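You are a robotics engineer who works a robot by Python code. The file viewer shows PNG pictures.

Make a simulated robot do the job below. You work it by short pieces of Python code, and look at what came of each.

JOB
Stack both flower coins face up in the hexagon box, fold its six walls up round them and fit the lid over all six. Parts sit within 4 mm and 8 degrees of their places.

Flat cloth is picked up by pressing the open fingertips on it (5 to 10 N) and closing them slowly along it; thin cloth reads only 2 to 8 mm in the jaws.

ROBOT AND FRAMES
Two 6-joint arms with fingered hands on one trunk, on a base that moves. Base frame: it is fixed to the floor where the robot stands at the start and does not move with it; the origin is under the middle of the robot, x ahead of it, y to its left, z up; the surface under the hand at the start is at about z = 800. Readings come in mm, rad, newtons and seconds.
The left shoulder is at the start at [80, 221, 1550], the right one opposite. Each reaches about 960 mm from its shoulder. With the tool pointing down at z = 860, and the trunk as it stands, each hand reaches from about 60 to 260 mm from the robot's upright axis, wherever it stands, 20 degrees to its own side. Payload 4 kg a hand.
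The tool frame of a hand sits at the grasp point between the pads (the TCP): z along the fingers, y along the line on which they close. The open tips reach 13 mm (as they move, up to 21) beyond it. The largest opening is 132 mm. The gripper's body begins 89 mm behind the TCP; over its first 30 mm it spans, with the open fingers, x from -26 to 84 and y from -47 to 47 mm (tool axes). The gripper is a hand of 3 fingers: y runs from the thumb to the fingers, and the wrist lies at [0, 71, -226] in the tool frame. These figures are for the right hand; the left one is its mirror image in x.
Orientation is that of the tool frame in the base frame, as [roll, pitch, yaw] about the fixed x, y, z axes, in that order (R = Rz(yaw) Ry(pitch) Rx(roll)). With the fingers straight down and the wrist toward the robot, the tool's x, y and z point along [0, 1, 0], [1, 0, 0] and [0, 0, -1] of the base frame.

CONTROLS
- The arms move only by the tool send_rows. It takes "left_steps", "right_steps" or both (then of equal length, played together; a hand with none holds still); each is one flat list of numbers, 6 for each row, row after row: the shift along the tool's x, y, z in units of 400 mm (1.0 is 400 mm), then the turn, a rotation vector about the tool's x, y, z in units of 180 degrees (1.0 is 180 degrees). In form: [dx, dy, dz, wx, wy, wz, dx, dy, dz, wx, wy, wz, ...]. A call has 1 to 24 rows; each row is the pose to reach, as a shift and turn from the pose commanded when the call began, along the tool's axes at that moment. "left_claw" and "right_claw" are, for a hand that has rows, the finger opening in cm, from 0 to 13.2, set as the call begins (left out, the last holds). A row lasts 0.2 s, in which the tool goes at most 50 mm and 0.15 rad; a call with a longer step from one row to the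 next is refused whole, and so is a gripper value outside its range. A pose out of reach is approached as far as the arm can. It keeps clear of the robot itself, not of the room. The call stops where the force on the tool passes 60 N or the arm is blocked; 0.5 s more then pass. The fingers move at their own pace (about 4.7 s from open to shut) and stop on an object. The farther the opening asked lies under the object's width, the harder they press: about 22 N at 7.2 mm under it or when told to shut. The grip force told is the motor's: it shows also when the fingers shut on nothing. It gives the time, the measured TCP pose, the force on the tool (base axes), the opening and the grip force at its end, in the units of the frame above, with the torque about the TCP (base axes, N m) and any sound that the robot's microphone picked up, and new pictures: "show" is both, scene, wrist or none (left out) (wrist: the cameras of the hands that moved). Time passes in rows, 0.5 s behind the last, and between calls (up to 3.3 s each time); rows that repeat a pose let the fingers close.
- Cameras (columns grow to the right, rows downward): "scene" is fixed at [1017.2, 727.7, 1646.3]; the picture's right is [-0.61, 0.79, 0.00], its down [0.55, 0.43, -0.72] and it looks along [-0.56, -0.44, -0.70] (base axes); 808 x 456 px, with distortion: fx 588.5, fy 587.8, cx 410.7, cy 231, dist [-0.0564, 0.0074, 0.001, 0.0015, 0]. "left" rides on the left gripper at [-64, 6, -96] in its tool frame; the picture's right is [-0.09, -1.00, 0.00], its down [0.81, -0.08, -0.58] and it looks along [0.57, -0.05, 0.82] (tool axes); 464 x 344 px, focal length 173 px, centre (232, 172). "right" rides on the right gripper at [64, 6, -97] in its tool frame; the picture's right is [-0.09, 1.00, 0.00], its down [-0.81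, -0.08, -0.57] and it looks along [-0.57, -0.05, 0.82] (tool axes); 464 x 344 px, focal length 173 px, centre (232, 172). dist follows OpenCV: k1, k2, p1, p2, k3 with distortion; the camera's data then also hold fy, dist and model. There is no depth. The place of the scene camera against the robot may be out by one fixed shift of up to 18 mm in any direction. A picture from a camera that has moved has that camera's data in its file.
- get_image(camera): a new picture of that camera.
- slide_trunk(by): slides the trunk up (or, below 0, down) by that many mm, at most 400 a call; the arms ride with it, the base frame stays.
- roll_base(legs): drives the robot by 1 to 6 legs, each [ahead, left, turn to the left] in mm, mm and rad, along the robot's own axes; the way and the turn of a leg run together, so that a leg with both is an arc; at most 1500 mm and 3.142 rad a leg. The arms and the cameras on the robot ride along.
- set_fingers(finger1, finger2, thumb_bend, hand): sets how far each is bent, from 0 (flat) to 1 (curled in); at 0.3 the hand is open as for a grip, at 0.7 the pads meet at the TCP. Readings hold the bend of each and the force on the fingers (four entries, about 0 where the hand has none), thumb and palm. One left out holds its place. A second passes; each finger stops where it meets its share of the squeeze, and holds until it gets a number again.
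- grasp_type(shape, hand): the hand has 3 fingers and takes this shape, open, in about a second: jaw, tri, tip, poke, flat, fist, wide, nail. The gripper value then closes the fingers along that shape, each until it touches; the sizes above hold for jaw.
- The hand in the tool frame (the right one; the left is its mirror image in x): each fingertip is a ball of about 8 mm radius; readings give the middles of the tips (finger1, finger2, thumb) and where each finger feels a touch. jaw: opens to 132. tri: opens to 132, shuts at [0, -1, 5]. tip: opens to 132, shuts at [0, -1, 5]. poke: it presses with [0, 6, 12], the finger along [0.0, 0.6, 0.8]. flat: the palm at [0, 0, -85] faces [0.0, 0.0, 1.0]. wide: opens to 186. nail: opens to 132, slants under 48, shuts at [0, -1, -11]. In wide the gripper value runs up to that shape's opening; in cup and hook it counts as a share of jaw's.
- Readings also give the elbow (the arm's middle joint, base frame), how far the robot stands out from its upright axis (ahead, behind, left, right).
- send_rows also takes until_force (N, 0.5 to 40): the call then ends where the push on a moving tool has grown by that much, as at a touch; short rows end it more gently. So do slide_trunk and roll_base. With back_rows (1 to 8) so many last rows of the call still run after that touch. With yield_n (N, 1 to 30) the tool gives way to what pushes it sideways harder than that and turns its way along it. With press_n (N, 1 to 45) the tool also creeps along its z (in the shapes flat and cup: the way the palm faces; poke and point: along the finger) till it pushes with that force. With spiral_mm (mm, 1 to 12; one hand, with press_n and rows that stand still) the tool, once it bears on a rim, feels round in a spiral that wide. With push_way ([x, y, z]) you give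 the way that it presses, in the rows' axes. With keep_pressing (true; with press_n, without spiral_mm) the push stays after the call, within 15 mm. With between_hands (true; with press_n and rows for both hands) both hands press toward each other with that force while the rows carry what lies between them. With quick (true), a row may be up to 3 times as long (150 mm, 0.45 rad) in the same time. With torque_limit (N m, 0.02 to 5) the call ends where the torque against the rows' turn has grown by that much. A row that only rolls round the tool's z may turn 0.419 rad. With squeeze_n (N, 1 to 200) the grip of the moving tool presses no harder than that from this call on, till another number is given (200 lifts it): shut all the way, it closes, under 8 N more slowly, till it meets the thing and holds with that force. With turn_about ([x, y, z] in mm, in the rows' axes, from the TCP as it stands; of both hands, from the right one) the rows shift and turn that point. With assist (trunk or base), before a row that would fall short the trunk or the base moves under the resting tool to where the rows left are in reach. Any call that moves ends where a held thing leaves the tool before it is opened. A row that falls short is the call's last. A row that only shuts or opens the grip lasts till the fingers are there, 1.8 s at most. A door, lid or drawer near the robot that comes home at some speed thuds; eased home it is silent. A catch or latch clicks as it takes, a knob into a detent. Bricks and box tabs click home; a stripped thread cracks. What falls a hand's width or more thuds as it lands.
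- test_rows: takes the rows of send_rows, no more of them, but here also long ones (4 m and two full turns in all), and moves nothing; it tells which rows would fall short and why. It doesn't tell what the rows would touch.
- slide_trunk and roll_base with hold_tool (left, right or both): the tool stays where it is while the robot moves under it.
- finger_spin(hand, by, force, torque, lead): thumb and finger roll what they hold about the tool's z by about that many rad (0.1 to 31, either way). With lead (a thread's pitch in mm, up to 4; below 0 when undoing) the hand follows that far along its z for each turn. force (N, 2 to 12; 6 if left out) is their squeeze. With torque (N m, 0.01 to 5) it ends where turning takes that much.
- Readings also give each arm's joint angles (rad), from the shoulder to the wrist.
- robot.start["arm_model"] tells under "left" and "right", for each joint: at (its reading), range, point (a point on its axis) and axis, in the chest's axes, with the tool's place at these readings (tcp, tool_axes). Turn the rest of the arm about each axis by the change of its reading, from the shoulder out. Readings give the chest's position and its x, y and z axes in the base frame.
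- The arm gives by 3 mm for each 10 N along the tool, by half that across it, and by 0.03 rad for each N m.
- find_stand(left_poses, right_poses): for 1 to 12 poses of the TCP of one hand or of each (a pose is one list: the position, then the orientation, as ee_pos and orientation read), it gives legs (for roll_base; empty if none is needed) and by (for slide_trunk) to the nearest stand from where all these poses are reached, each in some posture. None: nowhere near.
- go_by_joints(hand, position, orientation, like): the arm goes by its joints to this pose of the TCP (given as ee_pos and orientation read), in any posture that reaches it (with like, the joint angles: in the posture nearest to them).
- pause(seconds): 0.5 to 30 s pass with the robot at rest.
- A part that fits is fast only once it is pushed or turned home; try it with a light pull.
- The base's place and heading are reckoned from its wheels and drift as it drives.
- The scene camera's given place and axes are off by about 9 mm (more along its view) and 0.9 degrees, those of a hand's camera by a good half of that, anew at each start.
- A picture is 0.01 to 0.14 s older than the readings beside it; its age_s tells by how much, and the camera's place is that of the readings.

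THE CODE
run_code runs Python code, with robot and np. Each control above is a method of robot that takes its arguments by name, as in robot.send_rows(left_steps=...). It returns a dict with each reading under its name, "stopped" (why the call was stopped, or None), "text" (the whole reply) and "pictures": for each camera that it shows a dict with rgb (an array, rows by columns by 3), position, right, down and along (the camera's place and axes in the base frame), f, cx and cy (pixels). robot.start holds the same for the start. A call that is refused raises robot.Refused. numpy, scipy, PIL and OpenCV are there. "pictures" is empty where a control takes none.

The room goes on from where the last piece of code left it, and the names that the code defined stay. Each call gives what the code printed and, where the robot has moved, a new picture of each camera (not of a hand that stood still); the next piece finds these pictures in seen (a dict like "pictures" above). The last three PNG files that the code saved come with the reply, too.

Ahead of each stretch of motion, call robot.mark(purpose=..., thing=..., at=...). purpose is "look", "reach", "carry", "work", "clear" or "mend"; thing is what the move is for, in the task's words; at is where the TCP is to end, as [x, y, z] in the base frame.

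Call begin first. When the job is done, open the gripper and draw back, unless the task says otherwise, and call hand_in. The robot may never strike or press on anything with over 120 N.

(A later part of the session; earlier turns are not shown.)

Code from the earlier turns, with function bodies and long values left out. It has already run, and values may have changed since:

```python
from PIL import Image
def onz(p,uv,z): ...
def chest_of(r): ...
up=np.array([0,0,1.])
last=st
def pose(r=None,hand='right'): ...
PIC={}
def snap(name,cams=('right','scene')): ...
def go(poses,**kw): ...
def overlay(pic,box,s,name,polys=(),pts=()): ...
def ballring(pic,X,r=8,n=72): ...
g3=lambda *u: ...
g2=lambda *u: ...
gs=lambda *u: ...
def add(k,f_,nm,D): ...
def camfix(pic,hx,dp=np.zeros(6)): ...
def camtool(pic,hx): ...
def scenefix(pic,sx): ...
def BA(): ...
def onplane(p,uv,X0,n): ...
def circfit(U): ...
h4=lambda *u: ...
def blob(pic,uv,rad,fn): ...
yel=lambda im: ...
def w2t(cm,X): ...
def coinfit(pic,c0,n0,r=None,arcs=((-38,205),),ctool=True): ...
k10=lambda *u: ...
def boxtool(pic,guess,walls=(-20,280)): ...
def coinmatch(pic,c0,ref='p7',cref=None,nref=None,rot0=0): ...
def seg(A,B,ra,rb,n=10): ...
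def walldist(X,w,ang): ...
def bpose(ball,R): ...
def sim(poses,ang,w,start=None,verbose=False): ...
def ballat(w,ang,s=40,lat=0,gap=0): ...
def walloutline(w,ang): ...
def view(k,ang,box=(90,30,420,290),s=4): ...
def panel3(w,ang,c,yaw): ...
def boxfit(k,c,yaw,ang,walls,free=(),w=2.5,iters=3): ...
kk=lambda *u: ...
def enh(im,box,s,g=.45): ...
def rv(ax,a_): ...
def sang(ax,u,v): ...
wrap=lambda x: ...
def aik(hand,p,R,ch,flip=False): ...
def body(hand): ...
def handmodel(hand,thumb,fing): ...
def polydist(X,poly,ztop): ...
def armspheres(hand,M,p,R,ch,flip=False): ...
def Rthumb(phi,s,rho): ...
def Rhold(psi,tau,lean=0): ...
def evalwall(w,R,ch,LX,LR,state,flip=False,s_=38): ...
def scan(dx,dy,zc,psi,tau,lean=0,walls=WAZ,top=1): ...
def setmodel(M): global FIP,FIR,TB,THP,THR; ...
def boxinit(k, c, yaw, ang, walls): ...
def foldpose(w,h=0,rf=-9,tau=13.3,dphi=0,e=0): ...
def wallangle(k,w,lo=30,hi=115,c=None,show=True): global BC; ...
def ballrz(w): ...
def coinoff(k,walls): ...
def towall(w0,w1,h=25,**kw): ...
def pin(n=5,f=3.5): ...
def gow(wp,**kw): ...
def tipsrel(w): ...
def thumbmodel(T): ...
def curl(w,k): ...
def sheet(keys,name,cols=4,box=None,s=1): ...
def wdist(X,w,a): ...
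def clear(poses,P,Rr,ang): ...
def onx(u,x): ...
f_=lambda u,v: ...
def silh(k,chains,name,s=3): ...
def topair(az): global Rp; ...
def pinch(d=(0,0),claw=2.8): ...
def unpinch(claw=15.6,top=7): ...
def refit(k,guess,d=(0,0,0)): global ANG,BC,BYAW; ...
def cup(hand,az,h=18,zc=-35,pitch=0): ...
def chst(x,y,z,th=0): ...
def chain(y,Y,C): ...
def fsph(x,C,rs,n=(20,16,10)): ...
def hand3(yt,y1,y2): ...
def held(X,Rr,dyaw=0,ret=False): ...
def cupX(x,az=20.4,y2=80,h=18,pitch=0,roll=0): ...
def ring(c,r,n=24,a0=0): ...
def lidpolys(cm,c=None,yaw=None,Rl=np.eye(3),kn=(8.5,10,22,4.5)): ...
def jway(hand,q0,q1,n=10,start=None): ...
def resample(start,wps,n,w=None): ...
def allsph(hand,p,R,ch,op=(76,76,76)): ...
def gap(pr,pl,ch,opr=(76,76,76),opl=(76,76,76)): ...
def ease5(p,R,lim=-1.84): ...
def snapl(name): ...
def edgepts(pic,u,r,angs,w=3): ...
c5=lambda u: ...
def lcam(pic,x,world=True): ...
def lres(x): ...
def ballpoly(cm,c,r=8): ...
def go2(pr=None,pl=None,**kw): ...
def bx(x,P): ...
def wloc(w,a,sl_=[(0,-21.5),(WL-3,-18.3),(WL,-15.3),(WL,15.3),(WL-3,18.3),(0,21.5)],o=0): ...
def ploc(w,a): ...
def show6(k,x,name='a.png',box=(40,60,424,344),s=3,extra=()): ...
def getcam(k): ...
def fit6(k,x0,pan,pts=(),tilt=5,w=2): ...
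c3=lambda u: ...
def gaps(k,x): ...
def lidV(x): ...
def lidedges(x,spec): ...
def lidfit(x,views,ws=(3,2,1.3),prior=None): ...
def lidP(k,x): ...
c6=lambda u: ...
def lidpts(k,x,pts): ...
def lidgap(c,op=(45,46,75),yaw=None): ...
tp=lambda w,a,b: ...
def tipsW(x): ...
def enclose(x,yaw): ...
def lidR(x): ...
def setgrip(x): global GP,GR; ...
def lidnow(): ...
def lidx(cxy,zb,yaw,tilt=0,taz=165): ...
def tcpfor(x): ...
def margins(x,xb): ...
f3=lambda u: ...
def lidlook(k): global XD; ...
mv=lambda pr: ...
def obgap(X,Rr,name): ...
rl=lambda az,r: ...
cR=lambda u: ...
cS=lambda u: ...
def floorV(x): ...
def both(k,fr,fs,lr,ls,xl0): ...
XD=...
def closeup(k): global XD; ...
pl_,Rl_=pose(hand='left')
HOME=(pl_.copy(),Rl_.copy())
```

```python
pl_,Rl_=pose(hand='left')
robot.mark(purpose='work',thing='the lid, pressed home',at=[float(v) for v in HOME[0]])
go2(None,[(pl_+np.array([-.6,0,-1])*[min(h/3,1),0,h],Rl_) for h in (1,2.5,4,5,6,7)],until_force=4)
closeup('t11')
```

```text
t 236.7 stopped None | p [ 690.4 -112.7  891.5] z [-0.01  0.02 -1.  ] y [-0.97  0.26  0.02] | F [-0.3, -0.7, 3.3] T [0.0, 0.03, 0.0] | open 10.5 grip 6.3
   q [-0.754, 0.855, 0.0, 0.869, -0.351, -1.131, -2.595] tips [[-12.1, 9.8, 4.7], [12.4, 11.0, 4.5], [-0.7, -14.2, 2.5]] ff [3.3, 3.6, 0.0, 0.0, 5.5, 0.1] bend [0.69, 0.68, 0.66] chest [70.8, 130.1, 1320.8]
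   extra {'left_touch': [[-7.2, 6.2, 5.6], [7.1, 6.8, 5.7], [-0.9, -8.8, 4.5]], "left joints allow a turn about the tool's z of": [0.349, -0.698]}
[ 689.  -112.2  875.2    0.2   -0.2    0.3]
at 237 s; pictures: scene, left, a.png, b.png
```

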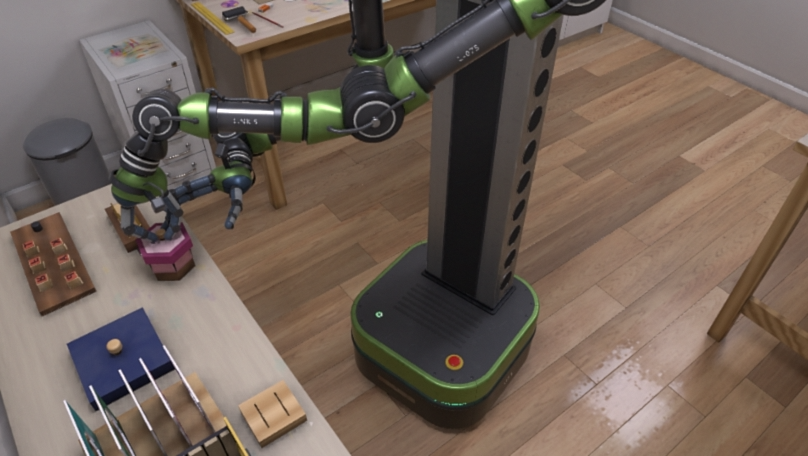

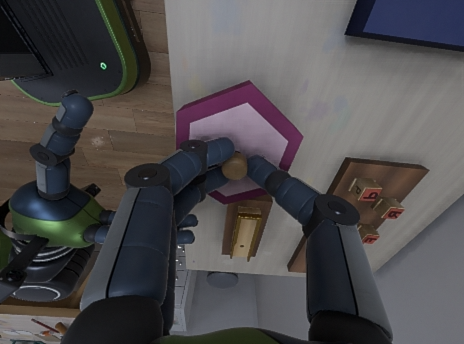

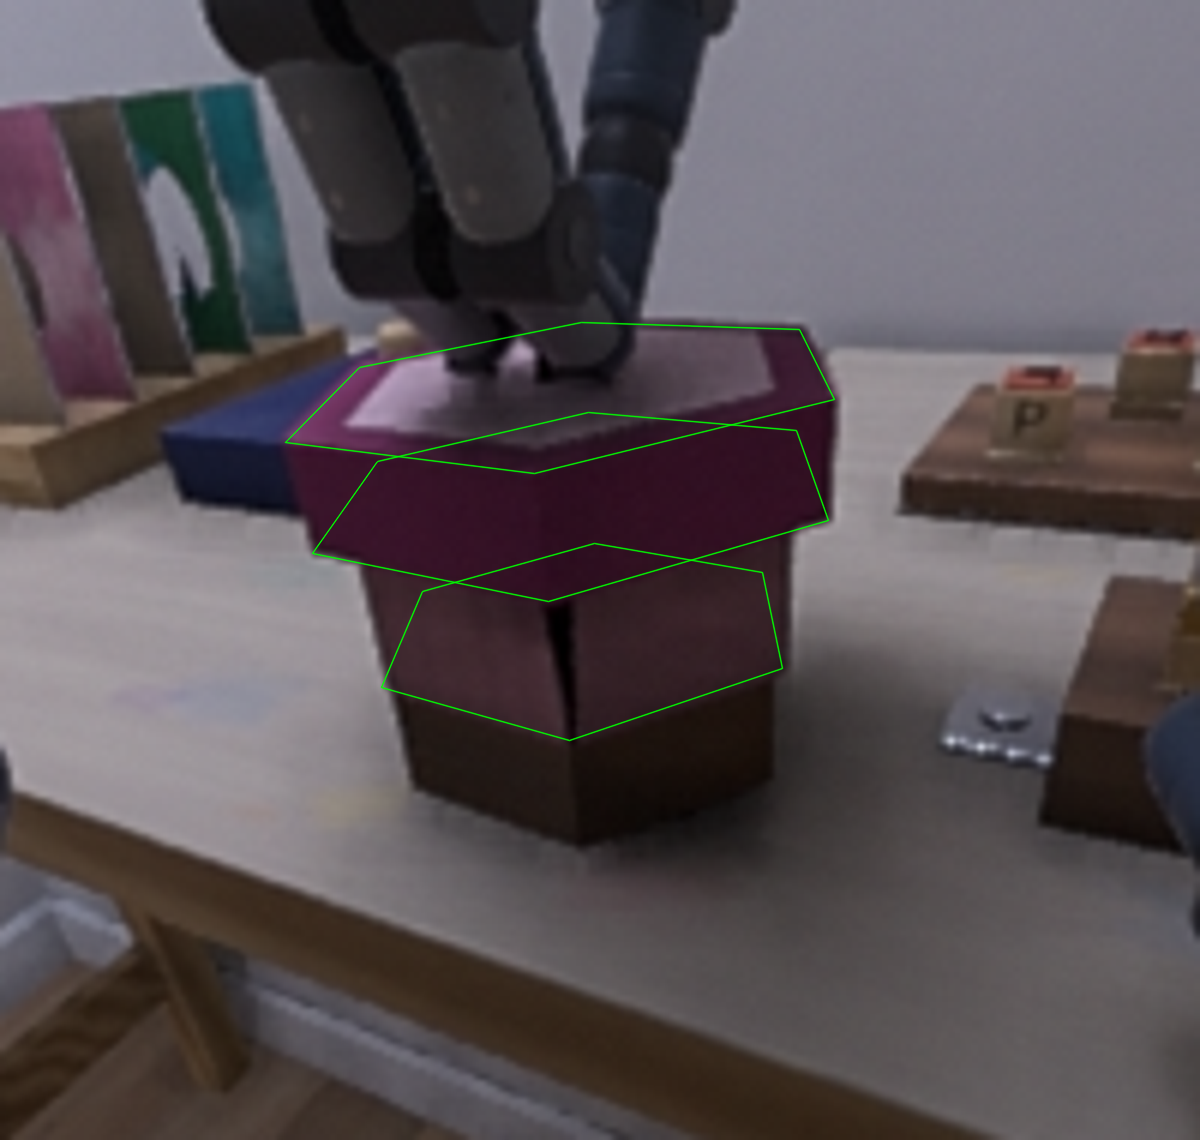

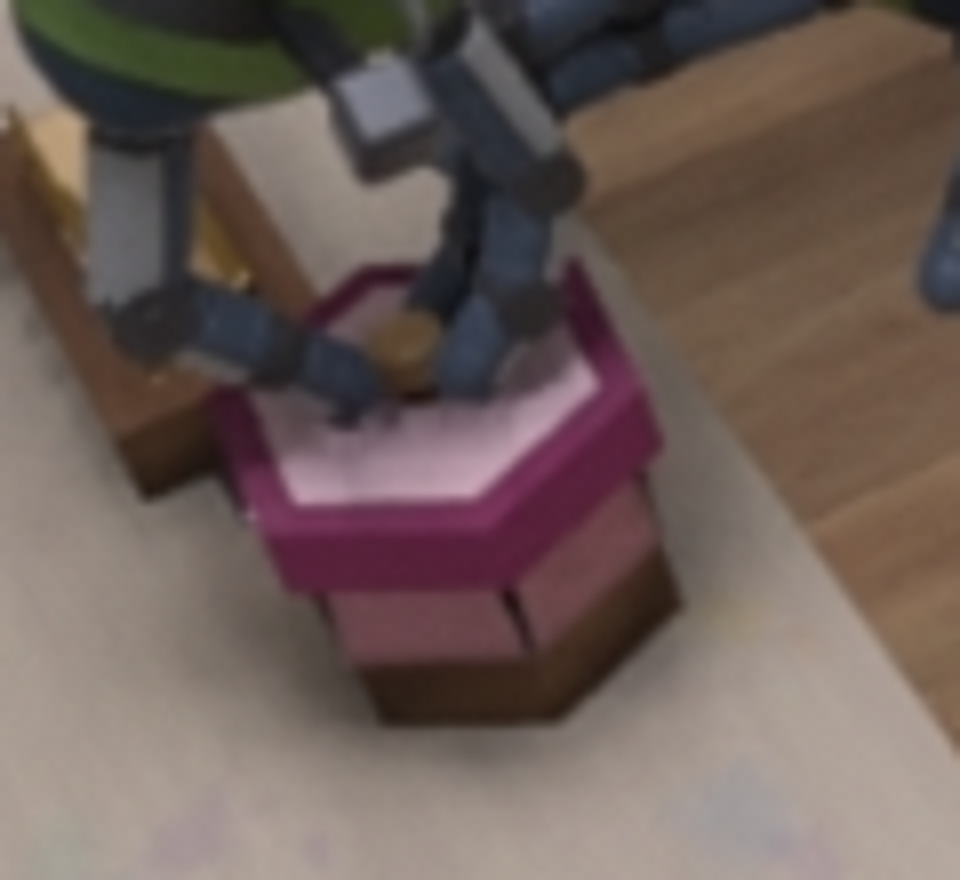

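```python
pl_,Rl_=pose(hand='left')
end=pl_+[-25,75,135]
robot.mark(purpose='clear',thing='the lid',at=[float(v) for v in end])
PL=[(pl_+up*h,Rl_) for h in (1,2,2.5,3,4,6,12,26,46)]+[(pl_+d,Rl_) for d in ([-2,6,72],[-8,24,98],[-16,48,118],[-22,67,130],[-25,75,135])]
print([round(aik('left',*x,chest_of(last))[1],2) for x in PL[-4:]])
go2(None,PL,left_claw=9)
snap('u1');snapl('u1')
overlay(PIC['u1'],(140,40,340,230),6,'a.png');overlay(PIC['u1_s'],(110,190,230,300),8,'b.png');overlay(PIC['u1_l'],(170,90,330,230),6,'c.png')
```

```text
[np.float64(0.29), np.float64(0.24), np.float64(0.21), np.float64(0.19)]
t 241.6 stopped None | p [ 666.1  -36.1 1020.9] z [-0.01  0.02 -1.  ] y [-0.97  0.26  0.02] | F [0.2, 0.4, -0.4] T [-0.01, -0.03, 0.01] | open 90.8 grip 0.0
   q [-0.689, 0.759, 0.0, 1.454, -0.278, -1.58, -2.808] tips [[-12.1, 52.7, 6.4], [12.3, 53.2, 5.1], [0.0, -54.3, 3.8]] ff [0.0, 0.0, 0.0, 0.0, 0.1, 0.0] bend [0.43, 0.42, 0.42] chest [71.2, 130.2, 1320.8]
   extra {"left joints allow a turn about the tool's z of": [0.175, -1.222]}
at 242 s; pictures: scene, left, a.png, b.png, c.png
```

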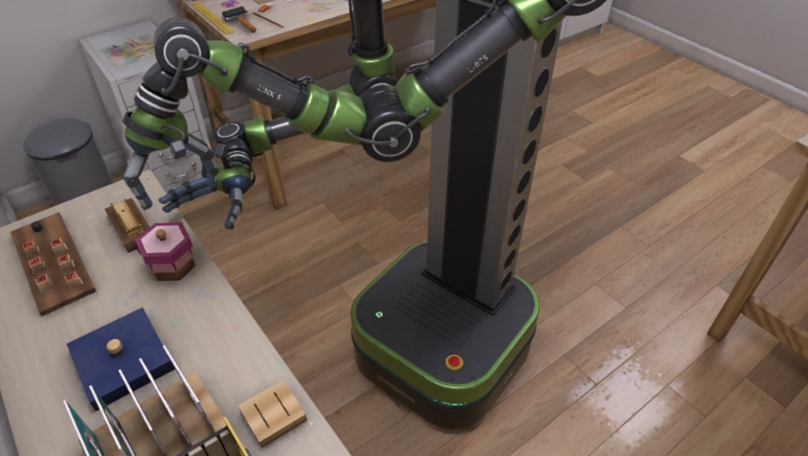

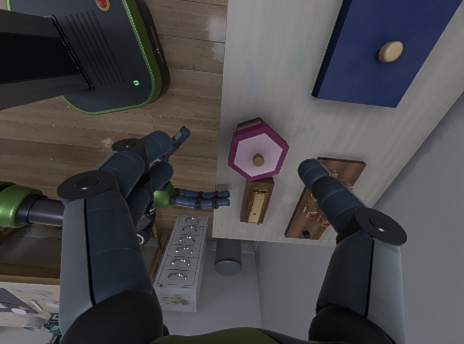

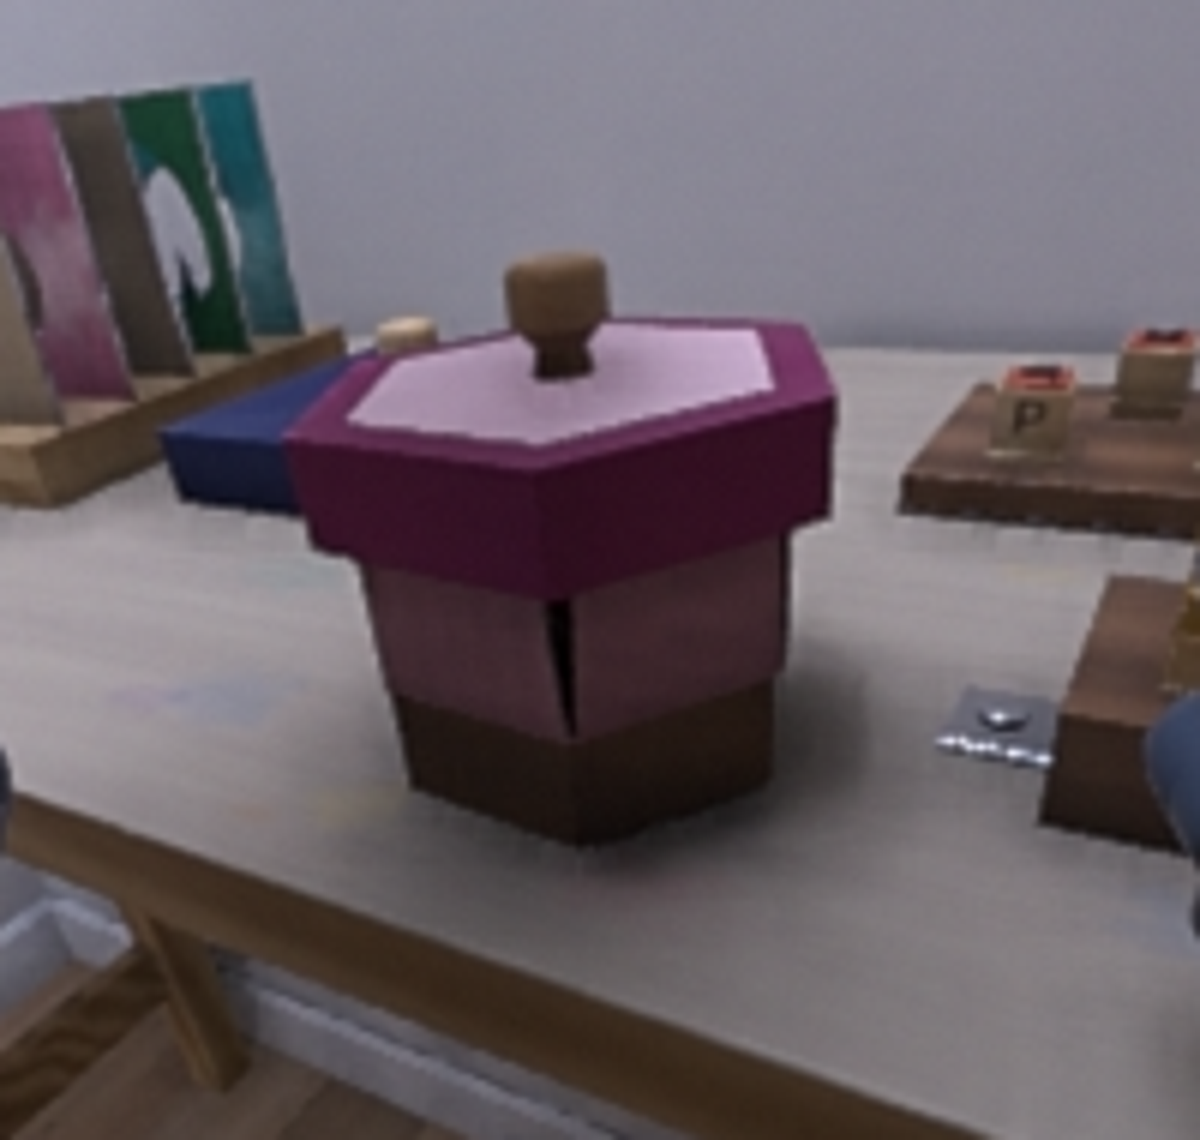

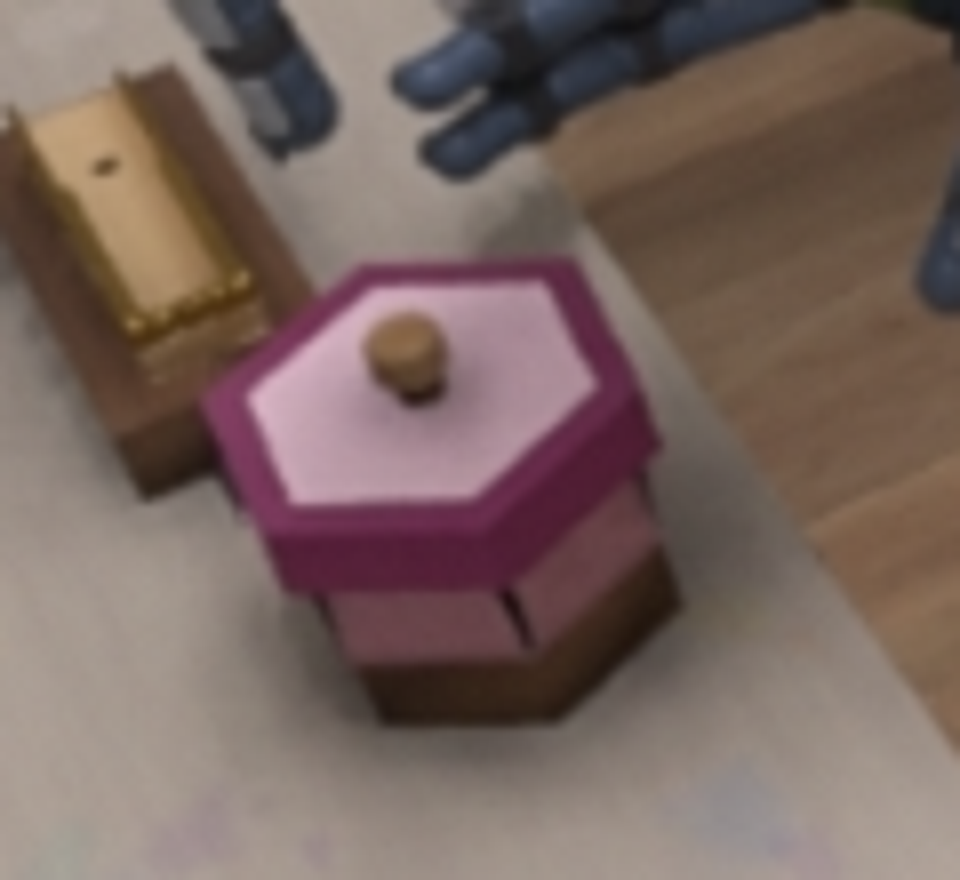

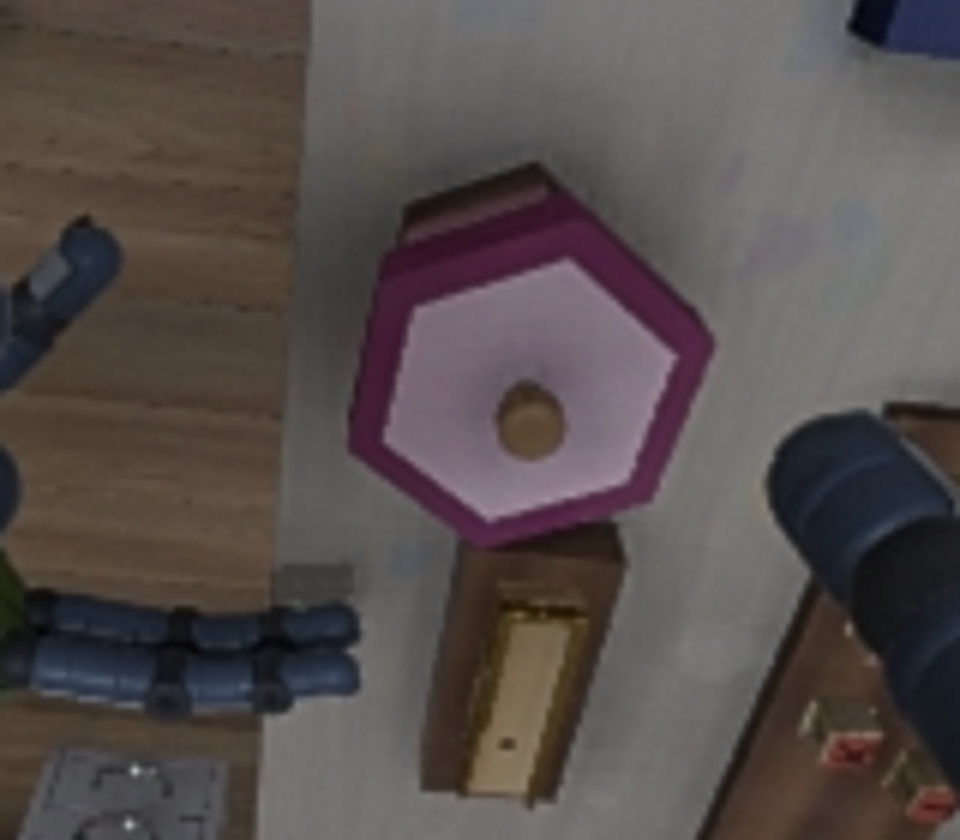

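```python
XF2,XD2=both('u1',[(2,(385,690)),(3,(573,744)),(4,(786,669))],[(0,(357,663)),(1,(533,660)),(2,(665,540))],
 [('T',2,(287,440)),('T',3,(540,473)),('T',4,(835,398)),('T',5,(803,324)),('B',2,(312,549)),('B',3,(550,599)),('B',4,(830,519))],
 [('T',0,(263,537)),('T',1,(492,533)),('T',2,(644,389)),('T',3,(570,258)),('T',4,(356,264)),('T',5,(204,403)),('B',0,(285,596)),('B',1,(502,589)),('B',2,(662,446)),('W',0,(294,504)),('W',1,(475,499)),('W',2,(598,384)),('W',3,(543,283)),('W',4,(374,286)),('W',5,(247,400))],XD)
print('lid - floor',(XD2[:2]-XF2[:2]).round(1))
for k,x,u in (('s3',[695.0,-111.7,827.4],c3((614,459))),('r7',[697.5,-110.4,827.3],c3((611,449)))):
    cm=getcam(k);print(k,'top coin offset',(onz(cm,u,x[2]+4.4)-x).round(1))
p,R=pose();robot.mark(purpose='clear',thing='the hexagon box',at=[float(v) for v in p-R[:,2]*60+up*20])
go(resample((p,R),[(p-R[:,2]*60+up*20,R)],4))
snap('u2')
Image.fromarray(np.hstack([np.array(Image.fromarray(im).crop((0,160,380,456)).resize((950,740),Image.BICUBIC)) for im in (robot.start['pictures']['scene']['rgb'],PIC['u2_s']['rgb'])])).save('a.png')
```

```text
floor [ 689.  -112.7    0.8   44.1] 1.04
lid [ 688.9 -112.7  875.6    0.6    0.    -0.1] 0.71
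lid - floor [-0.1 -0.1]
s3 top coin offset [-0.6  0.4  4.4]
r7 top coin offset [-0.8  0.6  4.4]
load 0.42
t 242.8 stopped None | p [ 536.2 -150.3  878.3] z [ 0.97  0.26 -0.  ] y [ 0.26 -0.97  0.  ] | F [0.0, 0.1, 0.1] T [0.0, 0.02, 0.01] | open 138.7 grip 0.1
   q [0.78, -0.293, 0.0, 1.763, 1.552, -1.74, -0.108] tips [[11.0, 76.2, 3.3], [-12.4, 74.7, 4.1], [0.2, -77.1, 2.4]] ff [0.0, 0.0, 0.0, 0.0, 0.0, 0.1] bend [0.28, 0.29, 0.3] chest [70.9, 130.4, 1320.8]
   extra {"right joints allow a turn about the tool's z of": [1.745, -1.047]}
at 243 s; pictures: scene, right, a.png
```

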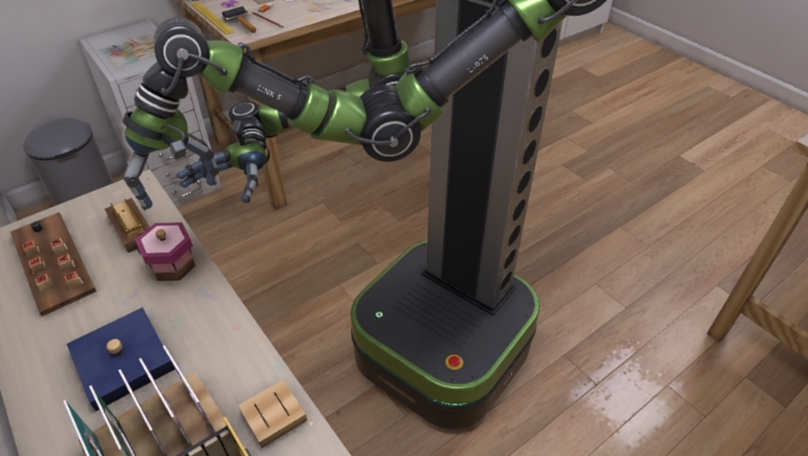

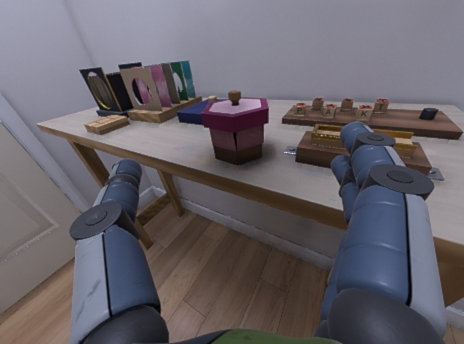

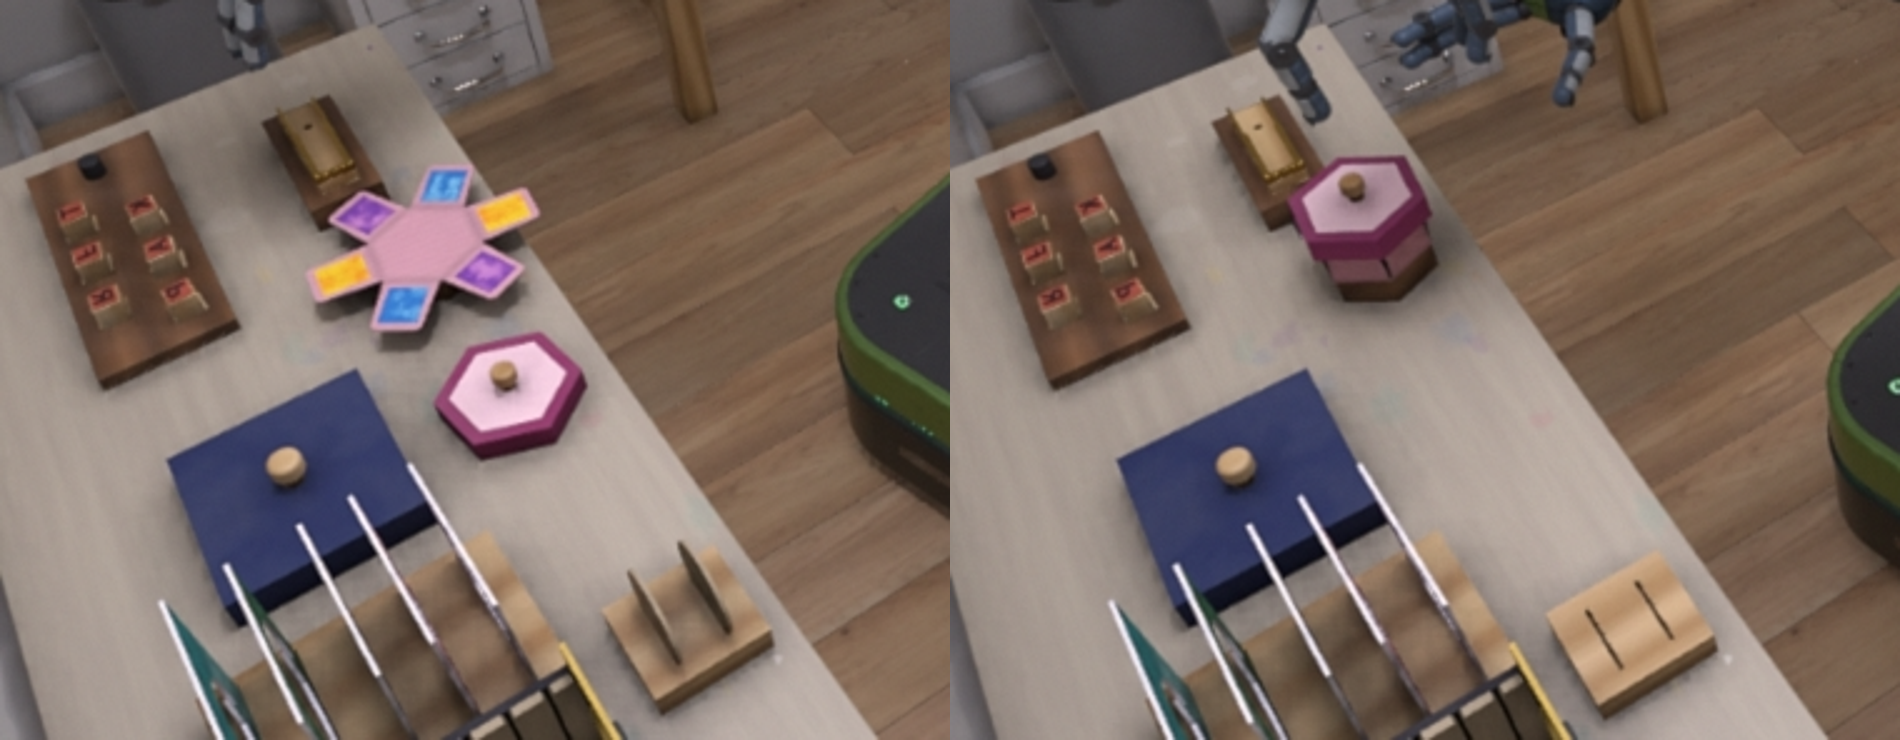

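Request:
hand_in()

```text
Handed in.
```

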